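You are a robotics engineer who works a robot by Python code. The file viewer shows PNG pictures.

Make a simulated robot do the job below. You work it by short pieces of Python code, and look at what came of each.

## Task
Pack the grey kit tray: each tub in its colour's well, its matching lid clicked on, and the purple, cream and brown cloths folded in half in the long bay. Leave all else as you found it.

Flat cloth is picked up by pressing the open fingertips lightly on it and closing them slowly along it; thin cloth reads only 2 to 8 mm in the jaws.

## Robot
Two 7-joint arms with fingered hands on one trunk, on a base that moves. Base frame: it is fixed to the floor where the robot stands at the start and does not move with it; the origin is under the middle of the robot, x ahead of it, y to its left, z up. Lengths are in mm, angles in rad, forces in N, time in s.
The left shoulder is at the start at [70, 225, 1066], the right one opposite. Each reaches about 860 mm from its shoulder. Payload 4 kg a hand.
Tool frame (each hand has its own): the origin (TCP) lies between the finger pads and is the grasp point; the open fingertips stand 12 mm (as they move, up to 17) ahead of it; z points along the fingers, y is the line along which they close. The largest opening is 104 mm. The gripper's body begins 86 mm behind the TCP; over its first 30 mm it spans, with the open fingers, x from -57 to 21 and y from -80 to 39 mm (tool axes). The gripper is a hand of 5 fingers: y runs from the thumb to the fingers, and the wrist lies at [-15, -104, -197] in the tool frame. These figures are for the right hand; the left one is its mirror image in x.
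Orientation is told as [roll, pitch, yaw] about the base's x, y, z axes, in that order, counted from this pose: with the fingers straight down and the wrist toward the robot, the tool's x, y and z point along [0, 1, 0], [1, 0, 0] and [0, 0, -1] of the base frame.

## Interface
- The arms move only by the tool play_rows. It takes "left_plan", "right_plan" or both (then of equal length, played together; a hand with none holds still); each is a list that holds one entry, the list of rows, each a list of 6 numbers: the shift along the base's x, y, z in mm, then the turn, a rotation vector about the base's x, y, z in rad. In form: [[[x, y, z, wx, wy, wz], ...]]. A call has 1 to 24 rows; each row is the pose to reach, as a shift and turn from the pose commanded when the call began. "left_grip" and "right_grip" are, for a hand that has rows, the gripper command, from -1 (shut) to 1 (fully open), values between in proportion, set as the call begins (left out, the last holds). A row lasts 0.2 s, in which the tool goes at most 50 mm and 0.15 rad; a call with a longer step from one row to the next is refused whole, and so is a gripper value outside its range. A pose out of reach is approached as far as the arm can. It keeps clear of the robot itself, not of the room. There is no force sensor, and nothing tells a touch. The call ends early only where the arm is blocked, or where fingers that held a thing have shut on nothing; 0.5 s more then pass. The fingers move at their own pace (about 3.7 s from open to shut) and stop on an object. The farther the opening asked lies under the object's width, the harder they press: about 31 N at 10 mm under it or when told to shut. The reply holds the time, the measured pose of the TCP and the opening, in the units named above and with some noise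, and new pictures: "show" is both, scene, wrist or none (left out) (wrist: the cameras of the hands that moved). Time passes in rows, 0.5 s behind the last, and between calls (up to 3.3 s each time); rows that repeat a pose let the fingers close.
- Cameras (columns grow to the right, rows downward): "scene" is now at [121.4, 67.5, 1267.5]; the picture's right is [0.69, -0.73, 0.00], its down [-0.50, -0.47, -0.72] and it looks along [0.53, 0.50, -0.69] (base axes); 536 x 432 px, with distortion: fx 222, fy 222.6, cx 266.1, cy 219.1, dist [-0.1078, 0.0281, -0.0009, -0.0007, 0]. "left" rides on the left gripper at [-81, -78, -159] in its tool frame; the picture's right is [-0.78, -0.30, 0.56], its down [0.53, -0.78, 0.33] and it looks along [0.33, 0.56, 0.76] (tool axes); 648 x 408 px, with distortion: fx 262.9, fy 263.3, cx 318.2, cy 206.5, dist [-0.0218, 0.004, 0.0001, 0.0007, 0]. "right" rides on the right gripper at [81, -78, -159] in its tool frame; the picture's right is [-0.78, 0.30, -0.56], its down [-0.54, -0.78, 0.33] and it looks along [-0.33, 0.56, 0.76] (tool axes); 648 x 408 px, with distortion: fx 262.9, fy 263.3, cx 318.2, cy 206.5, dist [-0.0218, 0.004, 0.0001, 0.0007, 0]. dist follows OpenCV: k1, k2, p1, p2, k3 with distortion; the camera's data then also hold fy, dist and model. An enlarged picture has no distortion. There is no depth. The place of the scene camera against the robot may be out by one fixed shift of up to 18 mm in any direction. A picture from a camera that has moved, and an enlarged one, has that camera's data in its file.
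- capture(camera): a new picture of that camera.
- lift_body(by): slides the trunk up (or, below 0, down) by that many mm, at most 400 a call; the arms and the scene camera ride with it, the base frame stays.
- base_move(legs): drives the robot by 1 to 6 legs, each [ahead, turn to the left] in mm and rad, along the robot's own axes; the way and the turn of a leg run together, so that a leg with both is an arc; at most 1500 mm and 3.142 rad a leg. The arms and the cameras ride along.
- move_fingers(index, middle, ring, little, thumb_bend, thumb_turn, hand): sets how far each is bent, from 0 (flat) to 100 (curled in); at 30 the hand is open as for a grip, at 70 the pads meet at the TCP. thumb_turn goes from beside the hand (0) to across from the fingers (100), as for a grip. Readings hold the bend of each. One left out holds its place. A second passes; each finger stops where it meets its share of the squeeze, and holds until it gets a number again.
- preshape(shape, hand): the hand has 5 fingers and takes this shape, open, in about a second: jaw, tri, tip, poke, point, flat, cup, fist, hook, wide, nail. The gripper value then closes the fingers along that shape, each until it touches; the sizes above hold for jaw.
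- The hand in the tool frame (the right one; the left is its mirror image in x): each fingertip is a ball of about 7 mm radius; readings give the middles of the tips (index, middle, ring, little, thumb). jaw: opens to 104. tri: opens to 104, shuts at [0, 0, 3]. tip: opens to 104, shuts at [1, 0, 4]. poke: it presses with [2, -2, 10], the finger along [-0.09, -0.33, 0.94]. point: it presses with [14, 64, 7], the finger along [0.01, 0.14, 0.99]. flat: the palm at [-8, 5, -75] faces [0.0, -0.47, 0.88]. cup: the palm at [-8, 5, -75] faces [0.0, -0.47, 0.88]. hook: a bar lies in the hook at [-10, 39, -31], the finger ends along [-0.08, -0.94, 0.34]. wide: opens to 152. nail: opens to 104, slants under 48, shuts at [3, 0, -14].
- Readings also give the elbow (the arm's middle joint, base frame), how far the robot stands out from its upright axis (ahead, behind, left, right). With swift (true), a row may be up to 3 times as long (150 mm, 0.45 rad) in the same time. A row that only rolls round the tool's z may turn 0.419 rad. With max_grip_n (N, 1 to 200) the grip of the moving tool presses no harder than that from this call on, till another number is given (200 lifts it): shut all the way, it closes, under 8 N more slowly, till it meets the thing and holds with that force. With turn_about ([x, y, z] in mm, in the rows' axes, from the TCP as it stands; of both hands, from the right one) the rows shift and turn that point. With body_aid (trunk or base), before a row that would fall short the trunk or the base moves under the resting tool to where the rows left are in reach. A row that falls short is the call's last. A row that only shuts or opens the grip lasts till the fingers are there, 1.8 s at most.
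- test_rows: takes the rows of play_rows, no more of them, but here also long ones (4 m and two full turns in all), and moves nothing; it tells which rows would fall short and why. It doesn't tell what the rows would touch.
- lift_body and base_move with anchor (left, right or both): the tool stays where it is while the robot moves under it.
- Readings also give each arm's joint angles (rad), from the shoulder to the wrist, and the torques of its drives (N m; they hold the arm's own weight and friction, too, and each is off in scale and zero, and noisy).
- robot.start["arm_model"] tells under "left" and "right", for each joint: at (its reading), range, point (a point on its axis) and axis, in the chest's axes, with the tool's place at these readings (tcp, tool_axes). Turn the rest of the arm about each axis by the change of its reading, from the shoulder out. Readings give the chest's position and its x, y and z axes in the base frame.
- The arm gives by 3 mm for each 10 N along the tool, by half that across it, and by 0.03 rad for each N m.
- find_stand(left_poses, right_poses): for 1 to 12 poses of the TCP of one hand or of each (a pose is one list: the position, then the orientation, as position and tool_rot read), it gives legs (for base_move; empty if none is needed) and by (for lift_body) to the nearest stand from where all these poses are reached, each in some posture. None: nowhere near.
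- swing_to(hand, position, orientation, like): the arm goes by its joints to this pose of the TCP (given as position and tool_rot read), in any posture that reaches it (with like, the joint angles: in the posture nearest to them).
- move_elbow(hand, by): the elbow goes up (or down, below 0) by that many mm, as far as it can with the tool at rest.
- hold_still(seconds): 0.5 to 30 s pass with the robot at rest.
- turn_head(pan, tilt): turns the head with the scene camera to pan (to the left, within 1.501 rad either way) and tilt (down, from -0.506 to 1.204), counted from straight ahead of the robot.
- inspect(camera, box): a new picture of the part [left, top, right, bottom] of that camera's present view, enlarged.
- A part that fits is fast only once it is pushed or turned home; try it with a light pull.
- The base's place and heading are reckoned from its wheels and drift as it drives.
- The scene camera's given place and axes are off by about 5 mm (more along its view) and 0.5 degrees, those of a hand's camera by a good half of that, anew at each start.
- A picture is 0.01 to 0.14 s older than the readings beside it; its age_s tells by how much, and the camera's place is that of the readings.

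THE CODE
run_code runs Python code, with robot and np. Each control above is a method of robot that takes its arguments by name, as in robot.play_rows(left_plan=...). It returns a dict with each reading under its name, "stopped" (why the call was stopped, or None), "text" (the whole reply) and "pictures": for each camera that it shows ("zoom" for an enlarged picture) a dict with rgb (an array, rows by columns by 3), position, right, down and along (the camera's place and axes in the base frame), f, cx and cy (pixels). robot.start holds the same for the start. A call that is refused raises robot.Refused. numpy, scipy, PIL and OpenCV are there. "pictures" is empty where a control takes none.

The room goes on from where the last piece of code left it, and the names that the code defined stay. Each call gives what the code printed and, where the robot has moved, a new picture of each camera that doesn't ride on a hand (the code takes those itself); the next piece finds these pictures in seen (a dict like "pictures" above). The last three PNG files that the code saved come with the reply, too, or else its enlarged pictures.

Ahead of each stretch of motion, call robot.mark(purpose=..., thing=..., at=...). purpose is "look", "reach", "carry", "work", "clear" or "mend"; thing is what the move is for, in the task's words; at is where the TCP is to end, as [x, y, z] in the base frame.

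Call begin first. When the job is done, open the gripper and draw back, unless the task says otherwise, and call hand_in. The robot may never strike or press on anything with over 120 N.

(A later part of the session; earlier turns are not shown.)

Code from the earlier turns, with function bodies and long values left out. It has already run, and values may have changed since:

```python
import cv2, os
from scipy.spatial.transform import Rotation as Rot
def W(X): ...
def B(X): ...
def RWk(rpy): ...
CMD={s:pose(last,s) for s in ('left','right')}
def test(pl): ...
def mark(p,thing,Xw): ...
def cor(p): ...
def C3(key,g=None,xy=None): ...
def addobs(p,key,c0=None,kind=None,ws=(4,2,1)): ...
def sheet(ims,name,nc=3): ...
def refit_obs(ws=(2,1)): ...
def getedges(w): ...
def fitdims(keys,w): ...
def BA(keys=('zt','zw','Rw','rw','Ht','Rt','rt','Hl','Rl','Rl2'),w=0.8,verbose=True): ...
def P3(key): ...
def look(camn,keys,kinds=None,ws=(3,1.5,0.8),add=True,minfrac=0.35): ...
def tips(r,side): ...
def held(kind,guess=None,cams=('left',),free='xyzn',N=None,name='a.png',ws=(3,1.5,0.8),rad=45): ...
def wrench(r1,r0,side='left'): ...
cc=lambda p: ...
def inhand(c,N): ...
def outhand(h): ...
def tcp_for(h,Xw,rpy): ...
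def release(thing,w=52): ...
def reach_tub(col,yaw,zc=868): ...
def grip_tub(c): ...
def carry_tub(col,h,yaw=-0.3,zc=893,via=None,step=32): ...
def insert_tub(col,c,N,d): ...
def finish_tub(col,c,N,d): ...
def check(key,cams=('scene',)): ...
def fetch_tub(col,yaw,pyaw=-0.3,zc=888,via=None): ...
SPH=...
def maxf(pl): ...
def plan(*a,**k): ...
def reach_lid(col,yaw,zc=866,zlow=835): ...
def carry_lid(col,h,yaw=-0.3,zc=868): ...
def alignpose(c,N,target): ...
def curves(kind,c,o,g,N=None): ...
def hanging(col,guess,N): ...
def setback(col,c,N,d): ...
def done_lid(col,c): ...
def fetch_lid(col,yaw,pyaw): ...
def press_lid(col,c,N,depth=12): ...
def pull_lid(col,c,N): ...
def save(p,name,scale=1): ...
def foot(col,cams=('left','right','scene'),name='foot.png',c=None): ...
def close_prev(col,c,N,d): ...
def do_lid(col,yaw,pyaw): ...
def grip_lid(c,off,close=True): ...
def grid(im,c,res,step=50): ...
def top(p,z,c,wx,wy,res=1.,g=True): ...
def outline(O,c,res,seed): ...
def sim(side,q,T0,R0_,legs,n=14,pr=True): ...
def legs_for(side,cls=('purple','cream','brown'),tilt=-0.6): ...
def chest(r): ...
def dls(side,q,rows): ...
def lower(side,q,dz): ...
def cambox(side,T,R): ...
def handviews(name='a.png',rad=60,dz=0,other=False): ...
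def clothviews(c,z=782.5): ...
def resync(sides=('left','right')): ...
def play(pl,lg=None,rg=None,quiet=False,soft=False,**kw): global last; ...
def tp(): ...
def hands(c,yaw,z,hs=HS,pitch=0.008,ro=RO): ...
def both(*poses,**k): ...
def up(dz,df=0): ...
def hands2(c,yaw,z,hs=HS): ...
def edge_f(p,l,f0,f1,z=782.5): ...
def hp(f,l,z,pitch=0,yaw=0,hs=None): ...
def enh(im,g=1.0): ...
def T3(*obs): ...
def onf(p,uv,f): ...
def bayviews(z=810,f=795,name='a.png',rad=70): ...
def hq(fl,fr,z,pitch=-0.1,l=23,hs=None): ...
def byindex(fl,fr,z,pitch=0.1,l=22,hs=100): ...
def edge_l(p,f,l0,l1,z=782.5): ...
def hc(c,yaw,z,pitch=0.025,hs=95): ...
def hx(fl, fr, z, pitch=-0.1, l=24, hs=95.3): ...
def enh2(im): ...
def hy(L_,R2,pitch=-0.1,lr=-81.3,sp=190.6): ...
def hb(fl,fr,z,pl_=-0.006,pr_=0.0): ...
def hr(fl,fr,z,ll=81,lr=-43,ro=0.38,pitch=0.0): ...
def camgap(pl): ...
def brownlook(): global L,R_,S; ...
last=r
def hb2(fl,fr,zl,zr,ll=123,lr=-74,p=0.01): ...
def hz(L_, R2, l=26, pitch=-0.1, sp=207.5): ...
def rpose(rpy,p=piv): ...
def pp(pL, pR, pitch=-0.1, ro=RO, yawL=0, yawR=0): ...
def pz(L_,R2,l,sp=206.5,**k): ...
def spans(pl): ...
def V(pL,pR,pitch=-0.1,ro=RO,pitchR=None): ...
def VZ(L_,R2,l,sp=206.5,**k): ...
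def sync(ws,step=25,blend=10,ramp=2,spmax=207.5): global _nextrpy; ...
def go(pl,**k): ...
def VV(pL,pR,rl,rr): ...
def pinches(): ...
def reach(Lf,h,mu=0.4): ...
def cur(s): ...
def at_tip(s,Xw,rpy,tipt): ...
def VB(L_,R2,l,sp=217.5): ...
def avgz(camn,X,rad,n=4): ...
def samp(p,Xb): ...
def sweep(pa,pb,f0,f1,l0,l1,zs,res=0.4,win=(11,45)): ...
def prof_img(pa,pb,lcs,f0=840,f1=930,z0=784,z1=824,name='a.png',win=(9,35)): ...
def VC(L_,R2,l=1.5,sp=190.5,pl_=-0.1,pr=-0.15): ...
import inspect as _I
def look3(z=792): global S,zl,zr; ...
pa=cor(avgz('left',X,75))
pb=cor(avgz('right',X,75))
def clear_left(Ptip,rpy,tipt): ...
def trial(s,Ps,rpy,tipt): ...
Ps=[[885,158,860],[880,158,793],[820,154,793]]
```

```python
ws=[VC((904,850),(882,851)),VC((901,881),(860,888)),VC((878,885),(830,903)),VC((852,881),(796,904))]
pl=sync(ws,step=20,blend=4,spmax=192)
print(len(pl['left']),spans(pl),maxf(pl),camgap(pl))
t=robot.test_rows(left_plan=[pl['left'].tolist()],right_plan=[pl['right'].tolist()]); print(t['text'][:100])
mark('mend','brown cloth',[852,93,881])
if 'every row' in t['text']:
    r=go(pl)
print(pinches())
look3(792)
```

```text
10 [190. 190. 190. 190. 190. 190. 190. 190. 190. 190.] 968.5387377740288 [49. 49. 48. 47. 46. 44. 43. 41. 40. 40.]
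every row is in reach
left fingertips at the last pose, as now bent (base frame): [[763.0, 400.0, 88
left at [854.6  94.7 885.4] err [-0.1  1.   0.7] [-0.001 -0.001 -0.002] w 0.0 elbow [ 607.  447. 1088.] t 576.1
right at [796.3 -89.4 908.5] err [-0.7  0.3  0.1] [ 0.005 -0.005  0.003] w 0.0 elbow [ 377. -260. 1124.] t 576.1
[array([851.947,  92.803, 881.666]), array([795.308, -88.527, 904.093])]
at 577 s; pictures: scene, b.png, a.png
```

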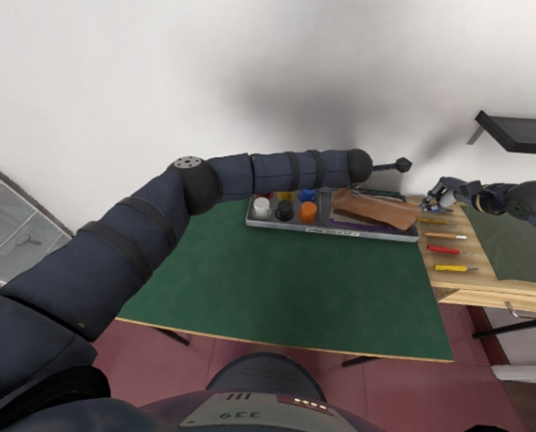

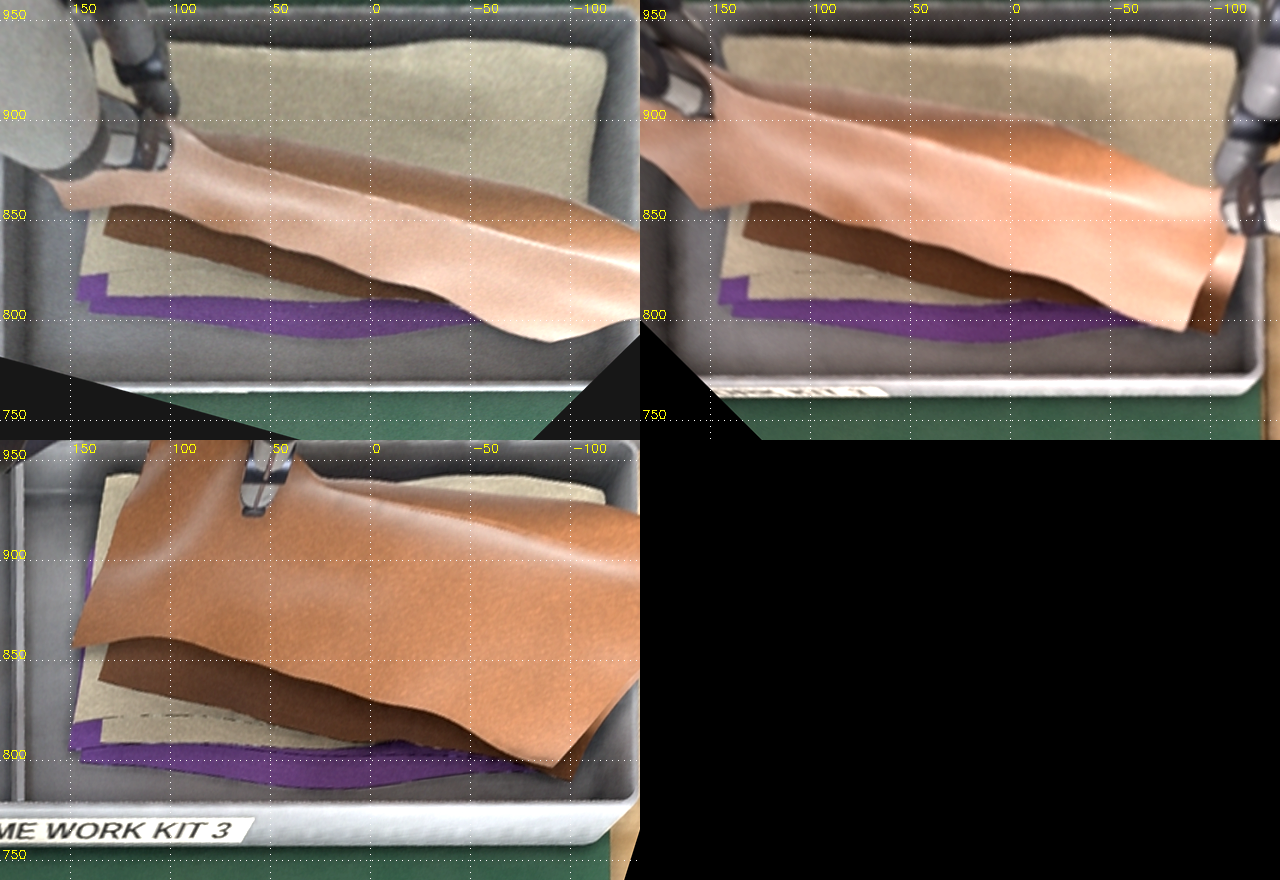

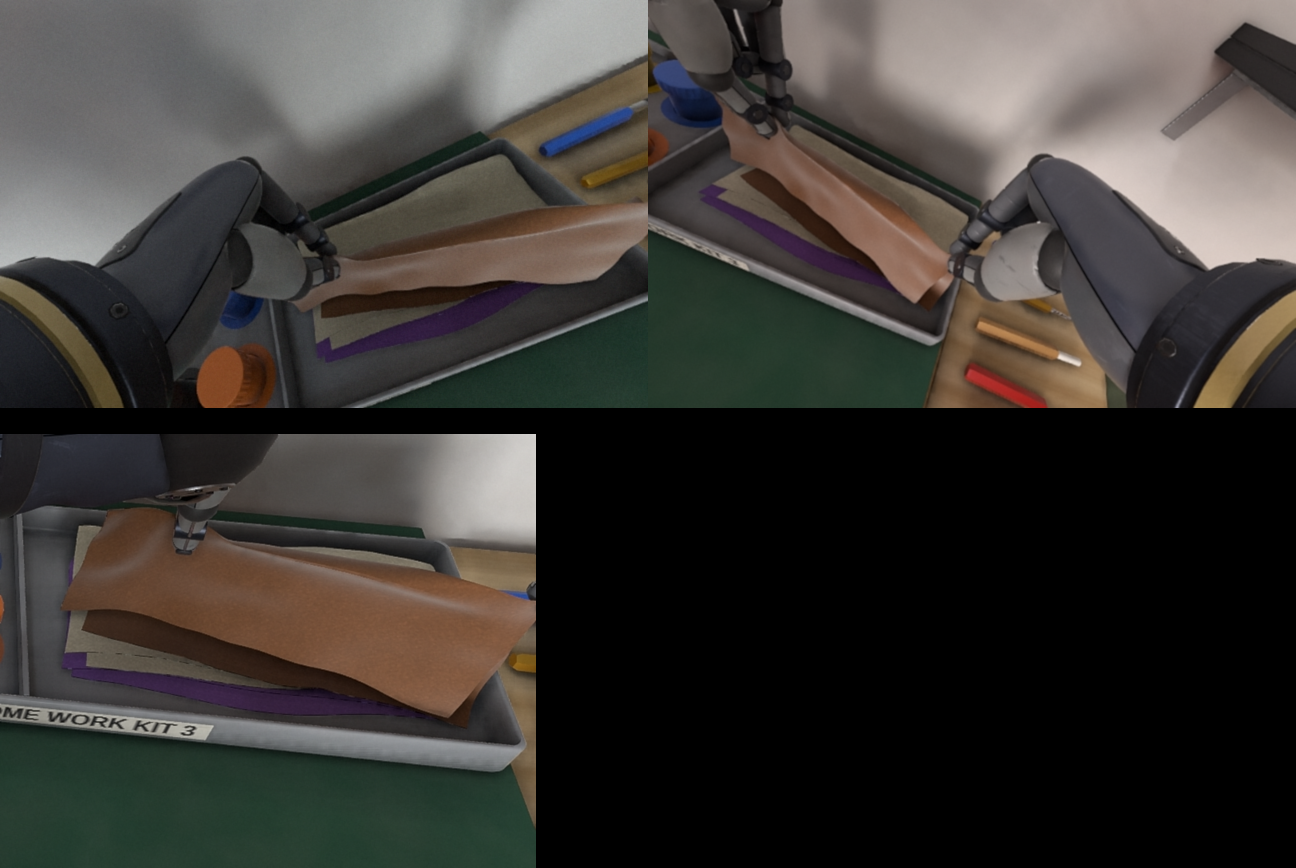

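```python
import time
from PIL import ImageDraw
def floorz(f):
    z=790+14*np.clip((f-898)/22,0,1)**1.5
    z=z+5*np.clip((f-932)/5,0,1)
    return z
def sim2d(paths,hem,lg,T=2.0,Trel=0.9,dt=4e-4,mu=0.4,snap=6,ks=3e6):
    # paths: list of arrays [[f,z,pitch],...]; nodes 0..16 (0 = near hem), clamp 5,6,7
    nb=len(paths); Ls=15.5; n=17; g=9810.; th=1.6
    N=int(T/dt); Nr=int(Trel/dt); N0=int(0.3/dt)
    P=np.zeros((nb,N,3))
    for b,p in enumerate(paths):
        p=np.array(p,float); s=np.r_[0,np.cumsum(np.hypot(*np.diff(p[:,:2],axis=0).T)+30*abs(np.diff(p[:,2]))+1e-6)]
        u=np.linspace(0,s[-1],N); P[b]=np.stack([np.interp(u,s,p[:,k]) for k in range(3)],1)
    K=(g/Ls*np.array(lg)**3/Ls)[:,None,None]   # hinge energy K(1-cos)
    x=np.zeros((nb,n,2)); v=np.zeros_like(x)
    def clamp(q):
        a=-q[:,2]; dn=np.stack([np.sin(a),-np.cos(a)],1); fw=np.stack([np.cos(a),np.sin(a)],1); c=q[:,:2]
        return np.stack([c-0.8*fw,c-15.48*dn,c+0.8*fw],1),c+8.5*fw,c-8.5*fw
    for b in range(nb):
        c=P[b,0,:2]
        for i in range(5): x[b,4-i]=[c[0]-2,c[1]-Ls*(i+1)]
        h=c[1]-791; pts=[]
        # far flap: polyline from pinch down to the floor and back to the hem
        from scipy.optimize import brentq as bq
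        xf=bq(lambda xf:np.hypot(xf-c[0],h)+(xf-hem[b])-141,hem[b]-5,hem[b]+141)
        l1=np.hypot(xf-c[0],h)
        for i in range(9):
            s=(i+1)*15.67; x[b,8+i]=c+(np.array([xf,791])-c)*s/l1+[1,0] if s<l1 else [xf-(s-l1),791]
    m=np.ones(n); m[[0,-1]]=0.5
    mask=np.ones((n,n-1),bool)
    for i in range(n):
        for j in range(n-1):
            if j-1<=i<=j+2 and (i in (j,j+1)): mask[i,j]=False
    snaps=[]; side=None
    for it in range(-N0,N+Nr):
        q=P[:,min(max(it,0),N-1)]; cl,bi,bt=clamp(q)
        held=it<N+int(0.1/dt)
        if held:
            if it>-N0: v[:,5:8]=(cl-x[:,5:8])/dt
            x[:,5:8]=cl
        F=np.zeros_like(x); F[:,:,1]-=g*m; F-=(25 if it<0 else 6)*v*m[:,None]
        e=x[:,1:]-x[:,:-1]; le=np.linalg.norm(e,axis=2,keepdims=True); t=e/le
        fs=(ks*0.5*(le-Ls)+300*np.sum((v[:,1:]-v[:,:-1])*t,2,keepdims=True))*t; F[:,:-1]+=fs; F[:,1:]-=fs
        lap=(x[:,:-2]-2*x[:,1:-1]+x[:,2:]+0.004*(v[:,:-2]-2*v[:,1:-1]+v[:,2:]))*K/Ls**2; F[:,:-2]-=lap; F[:,2:]-=lap; F[:,1:-1]+=2*lap
        # floor
        z0=floorz(x[:,:,0]); sl=(floorz(x[:,:,0]+.5)-floorz(x[:,:,0]-.5)); nn=np.stack([-sl,np.ones_like(sl)],2); nn/=np.linalg.norm(nn,axis=2,keepdims=True)
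        pen=(z0+0.8-x[:,:,1])*nn[:,:,1]; vn=np.sum(v*nn,2); Nn=np.where(pen>0,np.maximum(5e5*pen-300*vn,0),0)*m
        tt=np.stack([nn[:,:,1],-nn[:,:,0]],2); vt=np.sum(v*tt,2); ft=-np.clip(1200*vt*m,-mu*Nn,mu*Nn); F+=Nn[...,None]*nn+ft[...,None]*tt
        # self contact
        d=x[:,:,None]-x[:,None,:-1]; u=np.clip(np.sum(d*t[:,None],3)/le[:,None,:,0],0,1); dd=d-u[...,None]*e[:,None]; ds=np.sqrt(np.sum(dd*dd,3))+1e-9
        bb,ii,jj=np.nonzero((ds<th)&mask)
        if len(bb):
            nn2=dd[bb,ii,jj]/ds[bb,ii,jj][:,None]; uu=u[bb,ii,jj][:,None]; vr=v[bb,ii]-(1-uu)*v[bb,jj]-uu*v[bb,jj+1]
            Nn2=np.maximum(2e5*(th-ds[bb,ii,jj])-100*np.sum(vr*nn2,1),0); t2=np.stack([nn2[:,1],-nn2[:,0]],1)
            f2=Nn2[:,None]*nn2-np.clip(250*np.sum(vr*t2,1),-mu*Nn2,mu*Nn2)[:,None]*t2
            np.add.at(F,(bb,ii),f2); np.add.at(F,(bb,jj),-(1-uu)*f2); np.add.at(F,(bb,jj+1),-uu*f2)
        if held:
            for c in (bi,bt):
                d=x-c[:,None]; ds=np.linalg.norm(d,axis=2,keepdims=True); F+=np.where(ds<7.7,2e5*(7.7-ds),0)*d/ds
        v+=F/m[:,None]*dt
        if held: v[:,5:8]=0
        x=x+v*dt
        if it>=0 and ((it<N and it%(N//snap)==0) or it==N-1 or it==N+Nr-1): snaps.append(x.copy())
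    return np.array(snaps)
def draw2d(S_,labels,name,nc=4):
    ims=[]
    for b in range(S_.shape[1]):
        im=np.full((300,470,3),255,np.uint8); tr=lambda p:(int((p[0]-770)*2.4),int(295-(p[1]-785)*2.4))
        ff=np.arange(770,965); 
        for a_,b_ in zip(ff[:-1],ff[1:]): cv2.line(im,tr((a_,floorz(a_))),tr((b_,floorz(b_))),(150,150,150))
        for k in range(len(S_)):
            col=(255,0,0) if k==len(S_)-1 else (0,0,255) if k==len(S_)-2 else (150,200,150)
            cv2.polylines(im,[np.array([tr(p) for p in S_[k,b]])],False,col,1,cv2.LINE_AA)
        xf=S_[-1,b]; cv2.putText(im,labels[b],(5,15),0,0.45,(0,0,0)); cv2.putText(im,'near %.0f far %.0f front %.0f top %.0f mir %.0f'%(xf[0,0],xf[-1,0],xf[:,0].max(),xf[:,1].max(),np.linalg.norm(xf[:8]-xf[:8:-1],axis=1).mean()),(5,32),0,0.45,(0,0,0)); ims.append(im)
    sheet(ims,name,nc)
p0=[[808,889,-.1],[822,886,-.1],[835,879,-.1],[846,870,-.1],[857,860,-.1],[868,851,-.1],[881,841,-.1],[892,831,-.1],[901,822,-.1],[904,819,-.1]]
t0=time.time(); lgs=[7,9,11,13,15,18,21,25]
S_=sim2d([p0]*8,[810]*8,lgs); print(time.time()-t0)
draw2d(S_,['lg %d'%l for l in lgs],'sim.png')
```

```text
3.18430757522583
at 577 s; pictures: sim.png
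```

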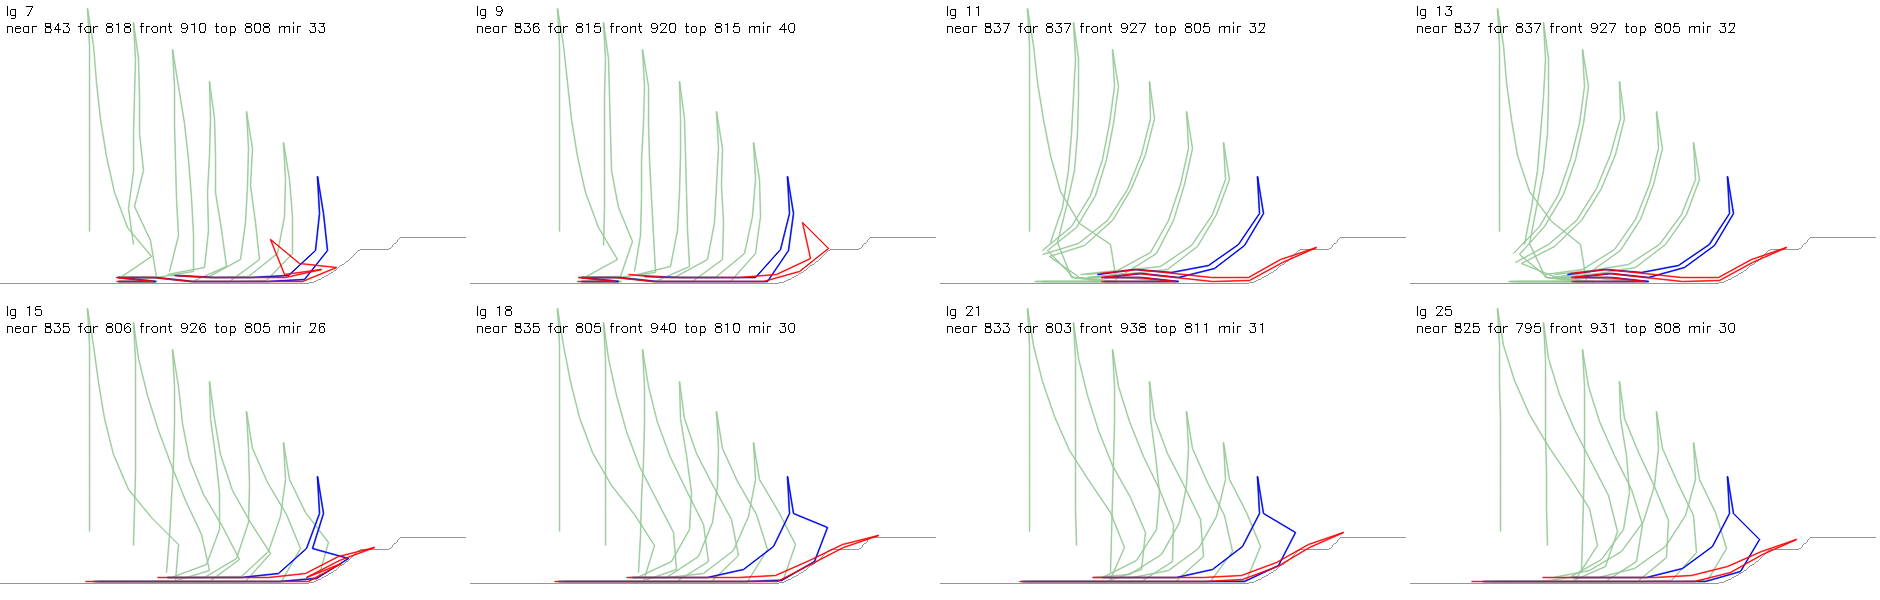

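```python
src=_I.getsource(sim2d)
old=[l for l in src.split('\n') if l.strip().startswith('lap=')][0]
new='''        a1=np.arctan2(t[:,:,1],t[:,:,0]); thn=(np.diff(a1,axis=1)+np.pi)%(2*np.pi)-np.pi
        if side is not None: thn=side+(thn-side+np.pi)%(2*np.pi)-np.pi
        side=thn; nr_=np.stack([-t[:,:,1],t[:,:,0]],2)/le; om=np.sum((v[:,1:]-v[:,:-1])*nr_,2)
        Mo=(K[:,:,0]*(thn+0.004*np.diff(om,axis=1)))[...,None]
        fa=Mo*nr_[:,:-1]; fb=Mo*nr_[:,1:]; F[:,:-2]-=fa; F[:,1:-1]+=fa+fb; F[:,2:]-=fb'''
exec(src.replace(old,new))
lgs=[7,8.5,10,11.5,13,15,17,20]
S_=sim2d([p0]*8,[810]*8,lgs)
draw2d(S_,['lg %.1f'%l for l in lgs],'sim.png')
```

```text
at 577 s; pictures: sim.png
```

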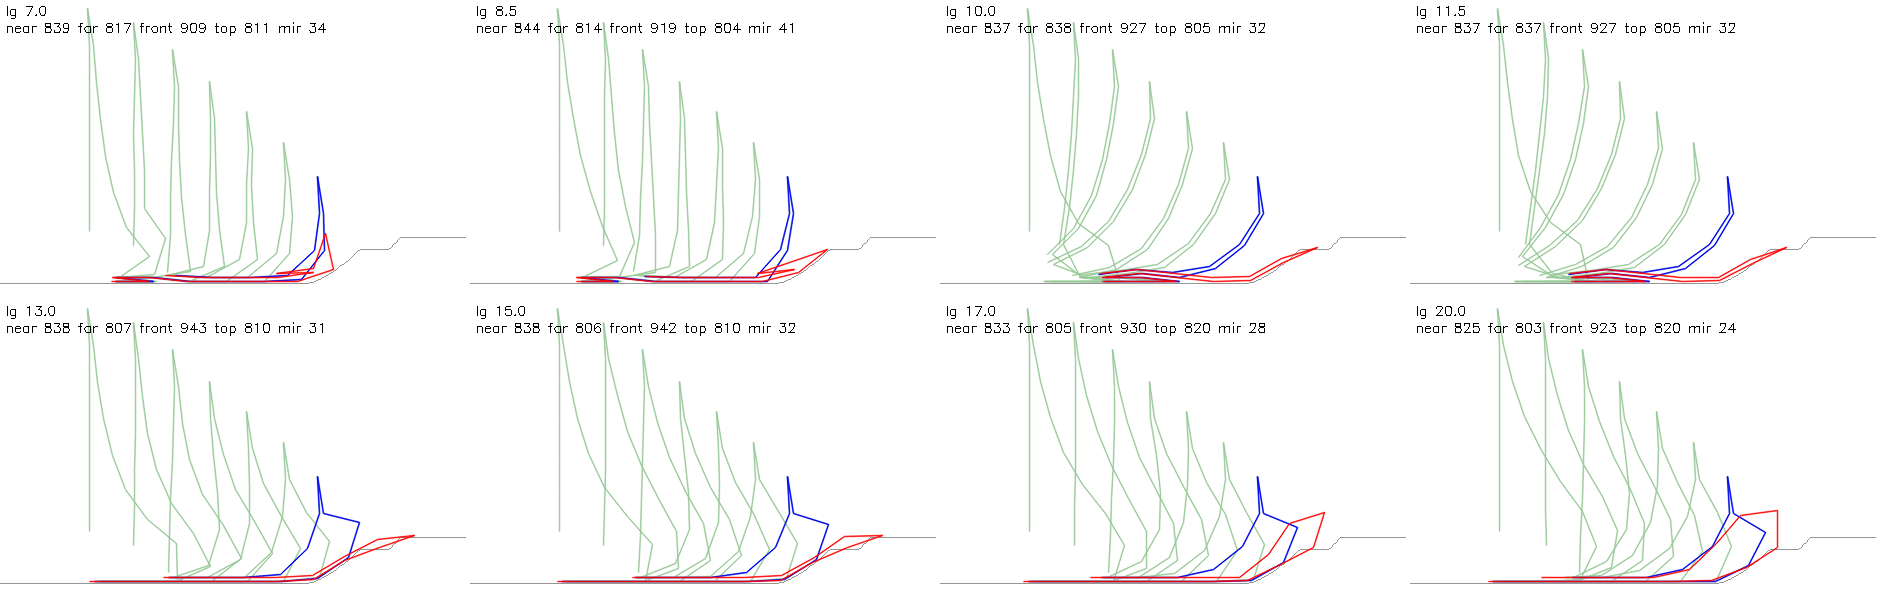

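```python
simA_src=src.replace('def sim2d','def simA'); exec(simA_src); simB=sim2d
def mkpath(hem,off,pit,zend=816,p0_=None):
    h=hem+off
    return [[hem+18,915,-.1],[min(h,hem+18),890,pit],[h,871,pit],[h+8,861,pit],[h+19,851,pit],[h+32,841,pit],[h+43,831,pit],[h+52,822,pit],[h+56,zend,pit]]
res={}
cases=[(hem,off,pit) for hem in (785,) for off in (0,10,20,30,40) for pit in (-0.1,-0.45,-0.8)]
for nm,fn,lgs in (('A',simA,[13,14,15,16,18]),('B',simB,[11,12,13,14,16])):
    paths=[mkpath(*c) for c in cases for l in lgs]; hems=[c[0] for c in cases for l in lgs]
    S_=fn(paths,hems,[l for c in cases for l in lgs],T=2.2); res[nm]=S_
    xf=S_[-1]; off=(xf[:,0,0]-xf[:,-1,0]).reshape(len(cases),-1); hid=((xf[:,0,0]+xf[:,-1,0]+248)/2-xf[:,:,0].max(1)).reshape(len(cases),-1)
    print(nm)
    for c,o,h_ in zip(cases,off,hid): print(c,'offset',o.round().astype(int),'lost depth',h_.round().astype(int))
```

```text
A
(785, 0, -0.1) offset [-31   0   0   0   0] lost depth [47 31 31 31 31]
(785, 0, -0.45) offset [-31   0   0   0   0] lost depth [47 31 31 31 31]
(785, 0, -0.8) offset [-31   0   0   0  30] lost depth [47 31 31 31 47]
(785, 10, -0.1) offset [21 21 21 21 30] lost depth [55 55 55 55 46]
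(785, 10, -0.45) offset [21 21 21 30 31] lost depth [56 55 55 46 16]
(785, 10, -0.8) offset [ 0  0 21 30 31] lost depth [31 31 55 47 16]
(785, 20, -0.1) offset [ 0  0  0  0 38] lost depth [31 31 31 31 19]
(785, 20, -0.45) offset [ 0  0  0 16 48] lost depth [31 31 31 23 24]
(785, 20, -0.8) offset [21 14 13 21 30] lost depth [56 22 22 26  1]
(785, 30, -0.1) offset [31 31 31 31 30] lost depth [16 16 31 31  1]
(785, 30, -0.45) offset [31 31 31 30 30] lost depth [16 16 31  2  1]
(785, 30, -0.8) offset [31 31 31 31 30] lost depth [16 31 31 16  1]
(785, 40, -0.1) offset [31 30 30 30 30] lost depth [3 2 2 2 1]
(785, 40, -0.45) offset [34 32 30 30 30] lost depth [4 3 2 2 1]
(785, 40, -0.8) offset [37 36 30 33 30] lost depth [6 5 2 3 2]
B
(785, 0, -0.1) offset [-31 -15 -15   1   3] lost depth [47 39 39  1  1]
(785, 0, -0.45) offset [-12 -13 -14   2   2] lost depth [41 40 40  1  1]
(785, 0, -0.8) offset [-4 -5  1  2  3] lost depth [35 36 32  1  1]
(785, 10, -0.1) offset [ 0 24  1  8 38] lost depth [31 54  1  4 19]
(785, 10, -0.45) offset [0 1 2 8 9] lost depth [31 32  1  4  5]
(785, 10, -0.8) offset [ 0  5  6 35 38] lost depth [31  3  3 17 19]
(785, 20, -0.1) offset [31  4 17 18 22] lost depth [47 33  8  9  7]
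(785, 20, -0.45) offset [31  6 17 18 22] lost depth [47 34  9  9  7]
(785, 20, -0.8) offset [14 12 19 21 27] lost depth [23  6 10  9  4]
(785, 30, -0.1) offset [24 30 30 30 31] lost depth [12  2  2  2  2]
(785, 30, -0.45) offset [29 30 30 30 31] lost depth [2 2 2 2 2]
(785, 30, -0.8) offset [28 30 30 30 31] lost depth [4 2 2 2 2]
(785, 40, -0.1) offset [35 34 34 33 33] lost depth [5 4 4 3 3]
(785, 40, -0.45) offset [38 35 34 33 34] lost depth [19  5  4  4  3]
(785, 40, -0.8) offset [39 37 35 34 35] lost depth [20  6  5  4  4]
at 577 s; pictures: none, as the robot has not moved
```

```python
ws=[VC((846,912),(797,920)),VC((828,937),(796,937)),VC((806,940),(792,939)),VC((787,939),(786,938))]
pl=sync(ws,step=18,blend=5,spmax=192)
print(len(pl['left']),spans(pl),maxf(pl),camgap(pl))
mark('mend','brown cloth',[787,96,939])
r=go(pl)
print(pinches())
look3(795)
```

```text
8 [190. 190. 190. 190. 190. 190. 190. 190.] 915.4529854377877 [40. 42. 44. 46. 48. 49. 50. 50.]
left at [789.9  99.2 943.6] err [0.3 0.5 0.9] [-0.003 -0.001  0.   ] w 0.0 elbow [ 616.  475. 1117.] t 578.7
right at [786.5 -94.6 942.8] err [-0.5  0.   0.4] [ 0.005 -0.004  0.003] w 0.0 elbow [ 365. -264. 1133.] t 578.7
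[array([787.273,  97.285, 939.87 ]), array([785.52 , -93.692, 938.394])]
at 579 s; pictures: scene, b.png, a.png
```

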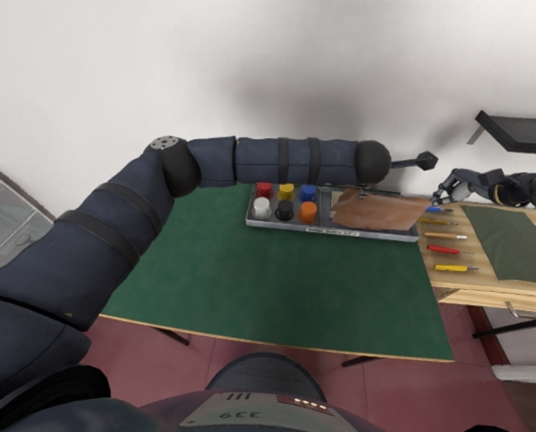

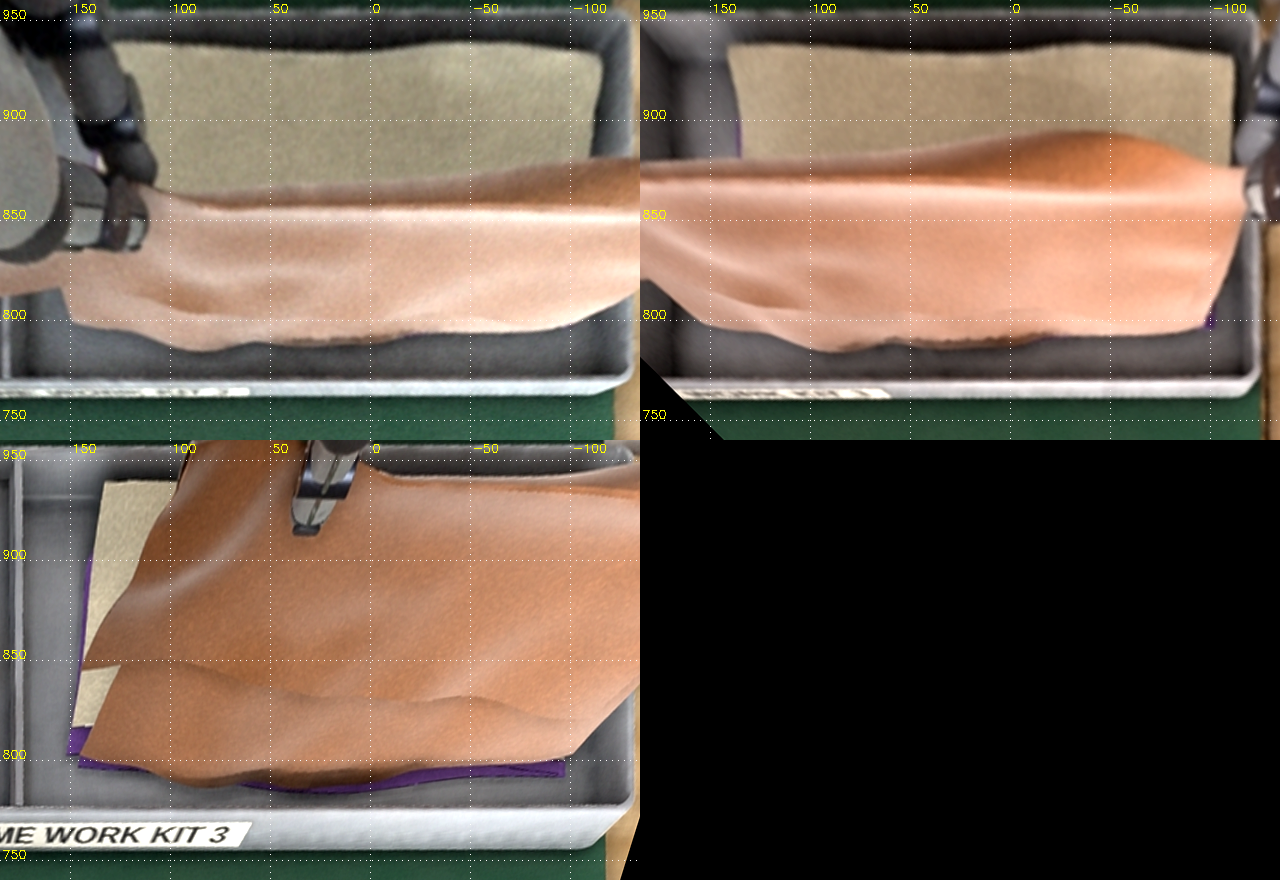

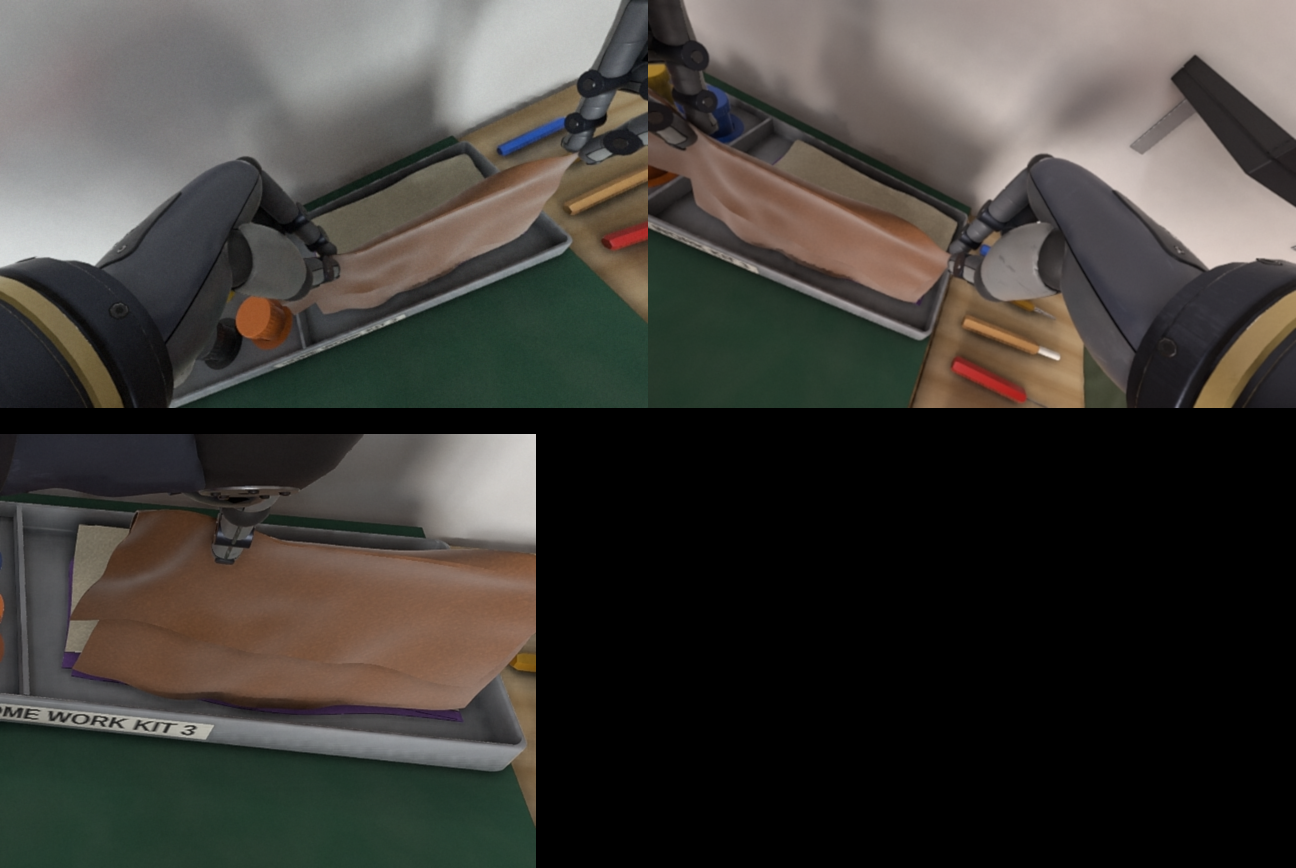

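```python
ws=[VC((780,946),(779,945)),VC((786,938),(785,937)),VC((798,930),(797,929)),VC((804,921),(802,921)),VC((805,903),(796,911)),VC((806,890),(789,904))]
pl=sync(ws,step=12,blend=2.5,spmax=192)
print(len(pl['left']),spans(pl),maxf(pl),camgap(pl))
mark('work','brown cloth',[806,96,890])
r=go(pl)
print(pinches())
look3(790)
```

```text
9 [190. 190. 190. 190. 190. 190. 190. 190. 191.] 870.5387377740324 [50. 50. 50. 50. 50. 50. 49. 49. 48.]
left at [808.7  98.9 894.4] err [0.1 0.9 0.7] [-0.003 -0.001 -0.002] w 0.0 elbow [ 611.  469. 1092.] t 581.4
right at [789.2 -94.  908.1] err [-0.8  0.  -0.3] [ 0.005 -0.004  0.003] w 0.0 elbow [ 370. -261. 1126.] t 581.4
[array([806.063,  96.957, 890.67 ]), array([788.247, -93.049, 903.694])]
at 582 s; pictures: scene, b.png, a.png
```

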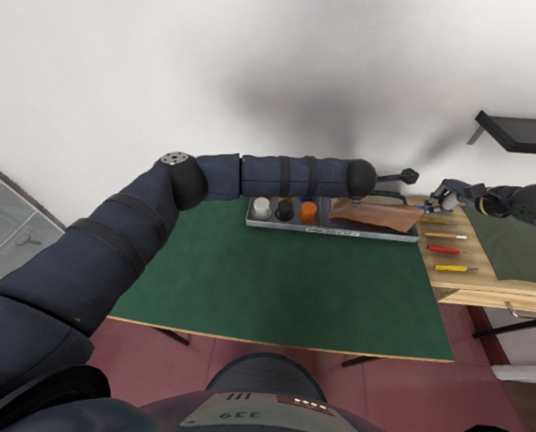

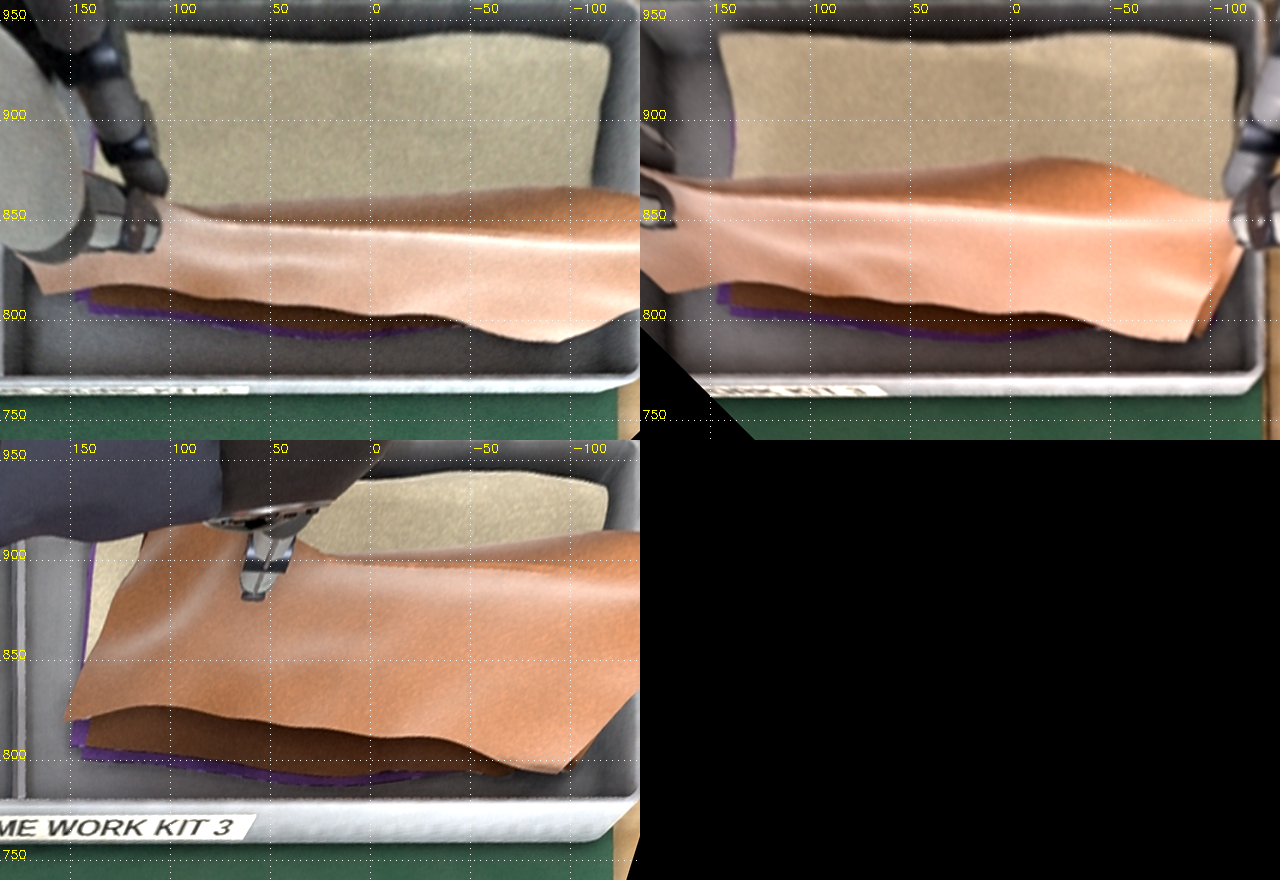

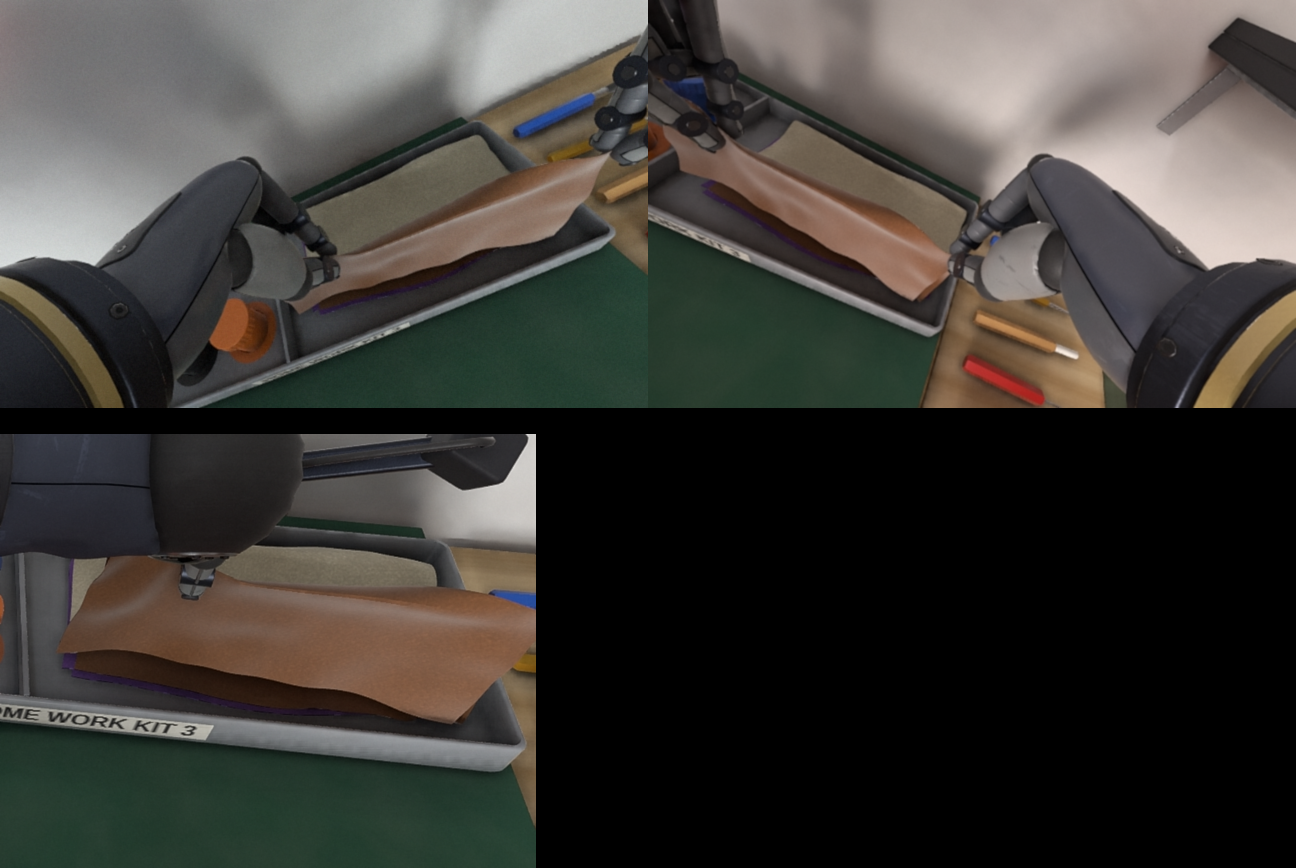

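```python
def mk2(off,pit,end):
    h=803+off
    p=[[806,890,-.1],[h-22,886,(pit-.1)/2],[h-11,880,pit],[h-2,871,pit],[h+9,861,pit],[h+20,851,pit],[h+33,841,pit],[h+44,831,pit],[h+53,822,pit],[h+56,818,pit]]
    return p[:end]
cases=[(off,pit,end) for off in (32,39,46) for pit in (-0.1,-0.4,-0.65) for end in (7,8,10)]
out={}
for nm,fn,lgs in (('A',simA,[14,15,16,18]),('B',simB,[11.5,12.3,13,15])):
    S_=fn([mk2(*c) for c in cases for l in lgs],[803]*(len(cases)*4),[l for c in cases for l in lgs],T=2.0); res[nm]=S_
    xf=S_[-1]; out[nm]=((xf[:,0,0]-xf[:,-1,0]).reshape(len(cases),-1),((xf[:,0,0]+xf[:,-1,0]+248)/2-xf[:,:,0].max(1)).reshape(len(cases),-1))
for i,c in enumerate(cases): print(c,'off',out['A'][0][i].round().astype(int),out['B'][0][i].round().astype(int),'lost',out['A'][1][i].round().astype(int),out['B'][1][i].round().astype(int))
```

```text
(32, -0.1, 7) off [31 31 31 26] [27 30 31 21] lost [31 31 31 19] [35 32 32 14]
(32, -0.1, 8) off [ 0 31 30 30] [29 29 20 19] lost [31 31 18  3] [31 31 14 13]
(32, -0.1, 10) off [-1 30 31 30] [28 22 22 21] lost [33 19 31  4] [33 15 15 14]
(32, -0.4, 7) off [31 31 31 29] [30 31 31 26] lost [47 31 31 18] [32 32 32 13]
(32, -0.4, 8) off [31 31 31 30] [27 23 20 21] lost [31 31 31  3] [34 15 14 14]
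(32, -0.4, 10) off [30 30 30 30] [30 23 24 23] lost [19 19  3  3] [32 15 16 15]
(32, -0.65, 7) off [31 31 31 31] [30 31 31 30] lost [47 31 31 31] [32 32 32 31]
(32, -0.65, 8) off [31 31 31 30] [31 24 22 26] lost [31 31 31  3] [32 16 15 12]
(32, -0.65, 10) off [30 30 30 30] [20 25 24 24] lost [19 19  3  3] [14 16 16 15]
(39, -0.1, 7) off [31 31 31 30] [30 31 32 30] lost [31 31 31  3] [32 32 32  7]
(39, -0.1, 8) off [31 31 30 30] [31 31 31 30] lost [31 31  3  3] [32  4  4  7]
(39, -0.1, 10) off [30 30 30 30] [31 31 31 31] lost [4 3 3 3] [32  4  4  5]
(39, -0.4, 7) off [31 31 31 30] [30 31 32 30] lost [31 31 31  3] [32 32 32  7]
(39, -0.4, 8) off [31 31 30 30] [31 31 31 30] lost [31 31  3  3] [19  4  4  7]
(39, -0.4, 10) off [30 30 30 30] [30 31 31 31] lost [4 3 3 3] [19  4  4  4]
(39, -0.65, 7) off [31 31 31 31] [31 31 32 36] lost [31 31 31 19] [32 32 32 34]
(39, -0.65, 8) off [31 31 31 30] [31 31 31 30] lost [31 31 31  3] [19  4  4  6]
(39, -0.65, 10) off [30 30 30 30] [31 31 31 31] lost [4 3 3 3] [19  4  4  4]
(46, -0.1, 7) off [31 31 31 30] [35 36 37 32] lost [31 31 31  3] [34 34 35  4]
(46, -0.1, 8) off [36 36 30 30] [37 34 34 33] lost [34 22  3  3] [22  6  6  5]
(46, -0.1, 10) off [30 30 30 30] [33 33 33 34] lost [3 3 3 3] [5 5 5 5]
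(46, -0.4, 7) off [34 34 31 30] [37 37 39 34] lost [33 33 31  3] [35 35 36  5]
(46, -0.4, 8) off [37 38 30 30] [37 35 34 34] lost [34 23  3  3] [22  6  6  6]
(46, -0.4, 10) off [30 30 30 30] [34 34 34 35] lost [3 3 3 3] [6 6 6 6]
(46, -0.65, 7) off [36 36 35 30] [37 38 39 36] lost [34 34 33  3] [35 35 36  6]
(46, -0.65, 8) off [37 38 39 30] [37 35 35 35] lost [34 35 23  3] [22  6  6  6]
(46, -0.65, 10) off [30 30 30 30] [37 34 34 36] lost [3 3 3 3] [22  6  6  6]
at 582 s; pictures: none, as the robot has not moved
```

```python
ws=[VC((821,886),(793,899),pl_=-0.16),VC((835,879),(805,892),pl_=-0.23),VC((846,870),(818,882),pl_=-0.29),VC((857,860),(831,870),pl_=-0.34),
    VC((868,851),(844,858),pl_=-0.35),VC((881,841),(856,848),pl_=-0.35),VC((892,831),(867,837),pl_=-0.35),VC((901,823),(877,826),pl_=-0.35),VC((905,819),(882,818),pl_=-0.35)]
pl=sync(ws,step=12,blend=3,spmax=192)
print(len(pl['left']),spans(pl),maxf(pl),camgap(pl))
t=robot.test_rows(left_plan=[pl['left'].tolist()],right_plan=[pl['right'].tolist()]); print(t['text'][:200])
mark('work','brown cloth',[905,96,819])
if 'every row' in t['text']:
    r=go(pl)
print(pinches())
look3(793)
X=B([875,40,800]);pa=cor(avgz('left',X,70));pb=cor(avgz('right',X,70))
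prof_img(pa,pb,[70,40,10,-30],830,930,784,830,name='prof.png')
```

```text
14 [190. 190. 190. 190. 190. 190. 190. 190. 190. 190. 190. 190. 190. 191.] 958.5469860184628 [48. 48. 47. 47. 47. 47. 48. 48. 48. 48. 48. 48. 48. 48.]
every row is in reach
left fingertips at the last pose, as now bent (base frame): [[811.0, 423.0, 821.0], [778.0, 441.0, 874.0], [770.0, 456.0, 875.0], [764.0, 467.0, 876.0], [798.0, 423.0, 816.0]]
ri
left at [906.4  98.4 823.6] err [-0.3  0.5  0.3] [ 0.001  0.004 -0.002] w 0.0 elbow [ 585.  425. 1033.] t 584.8
right at [882.5 -93.6 822.1] err [-0.5  0.3 -0.3] [ 0.005 -0.004  0.003] w 0.0 elbow [ 459. -217. 1081.] t 584.8
[array([904.726,  96.527, 819.334]), array([881.503, -92.713, 817.694])]
at 585 s; pictures: scene, b.png, a.png, prof.png
```

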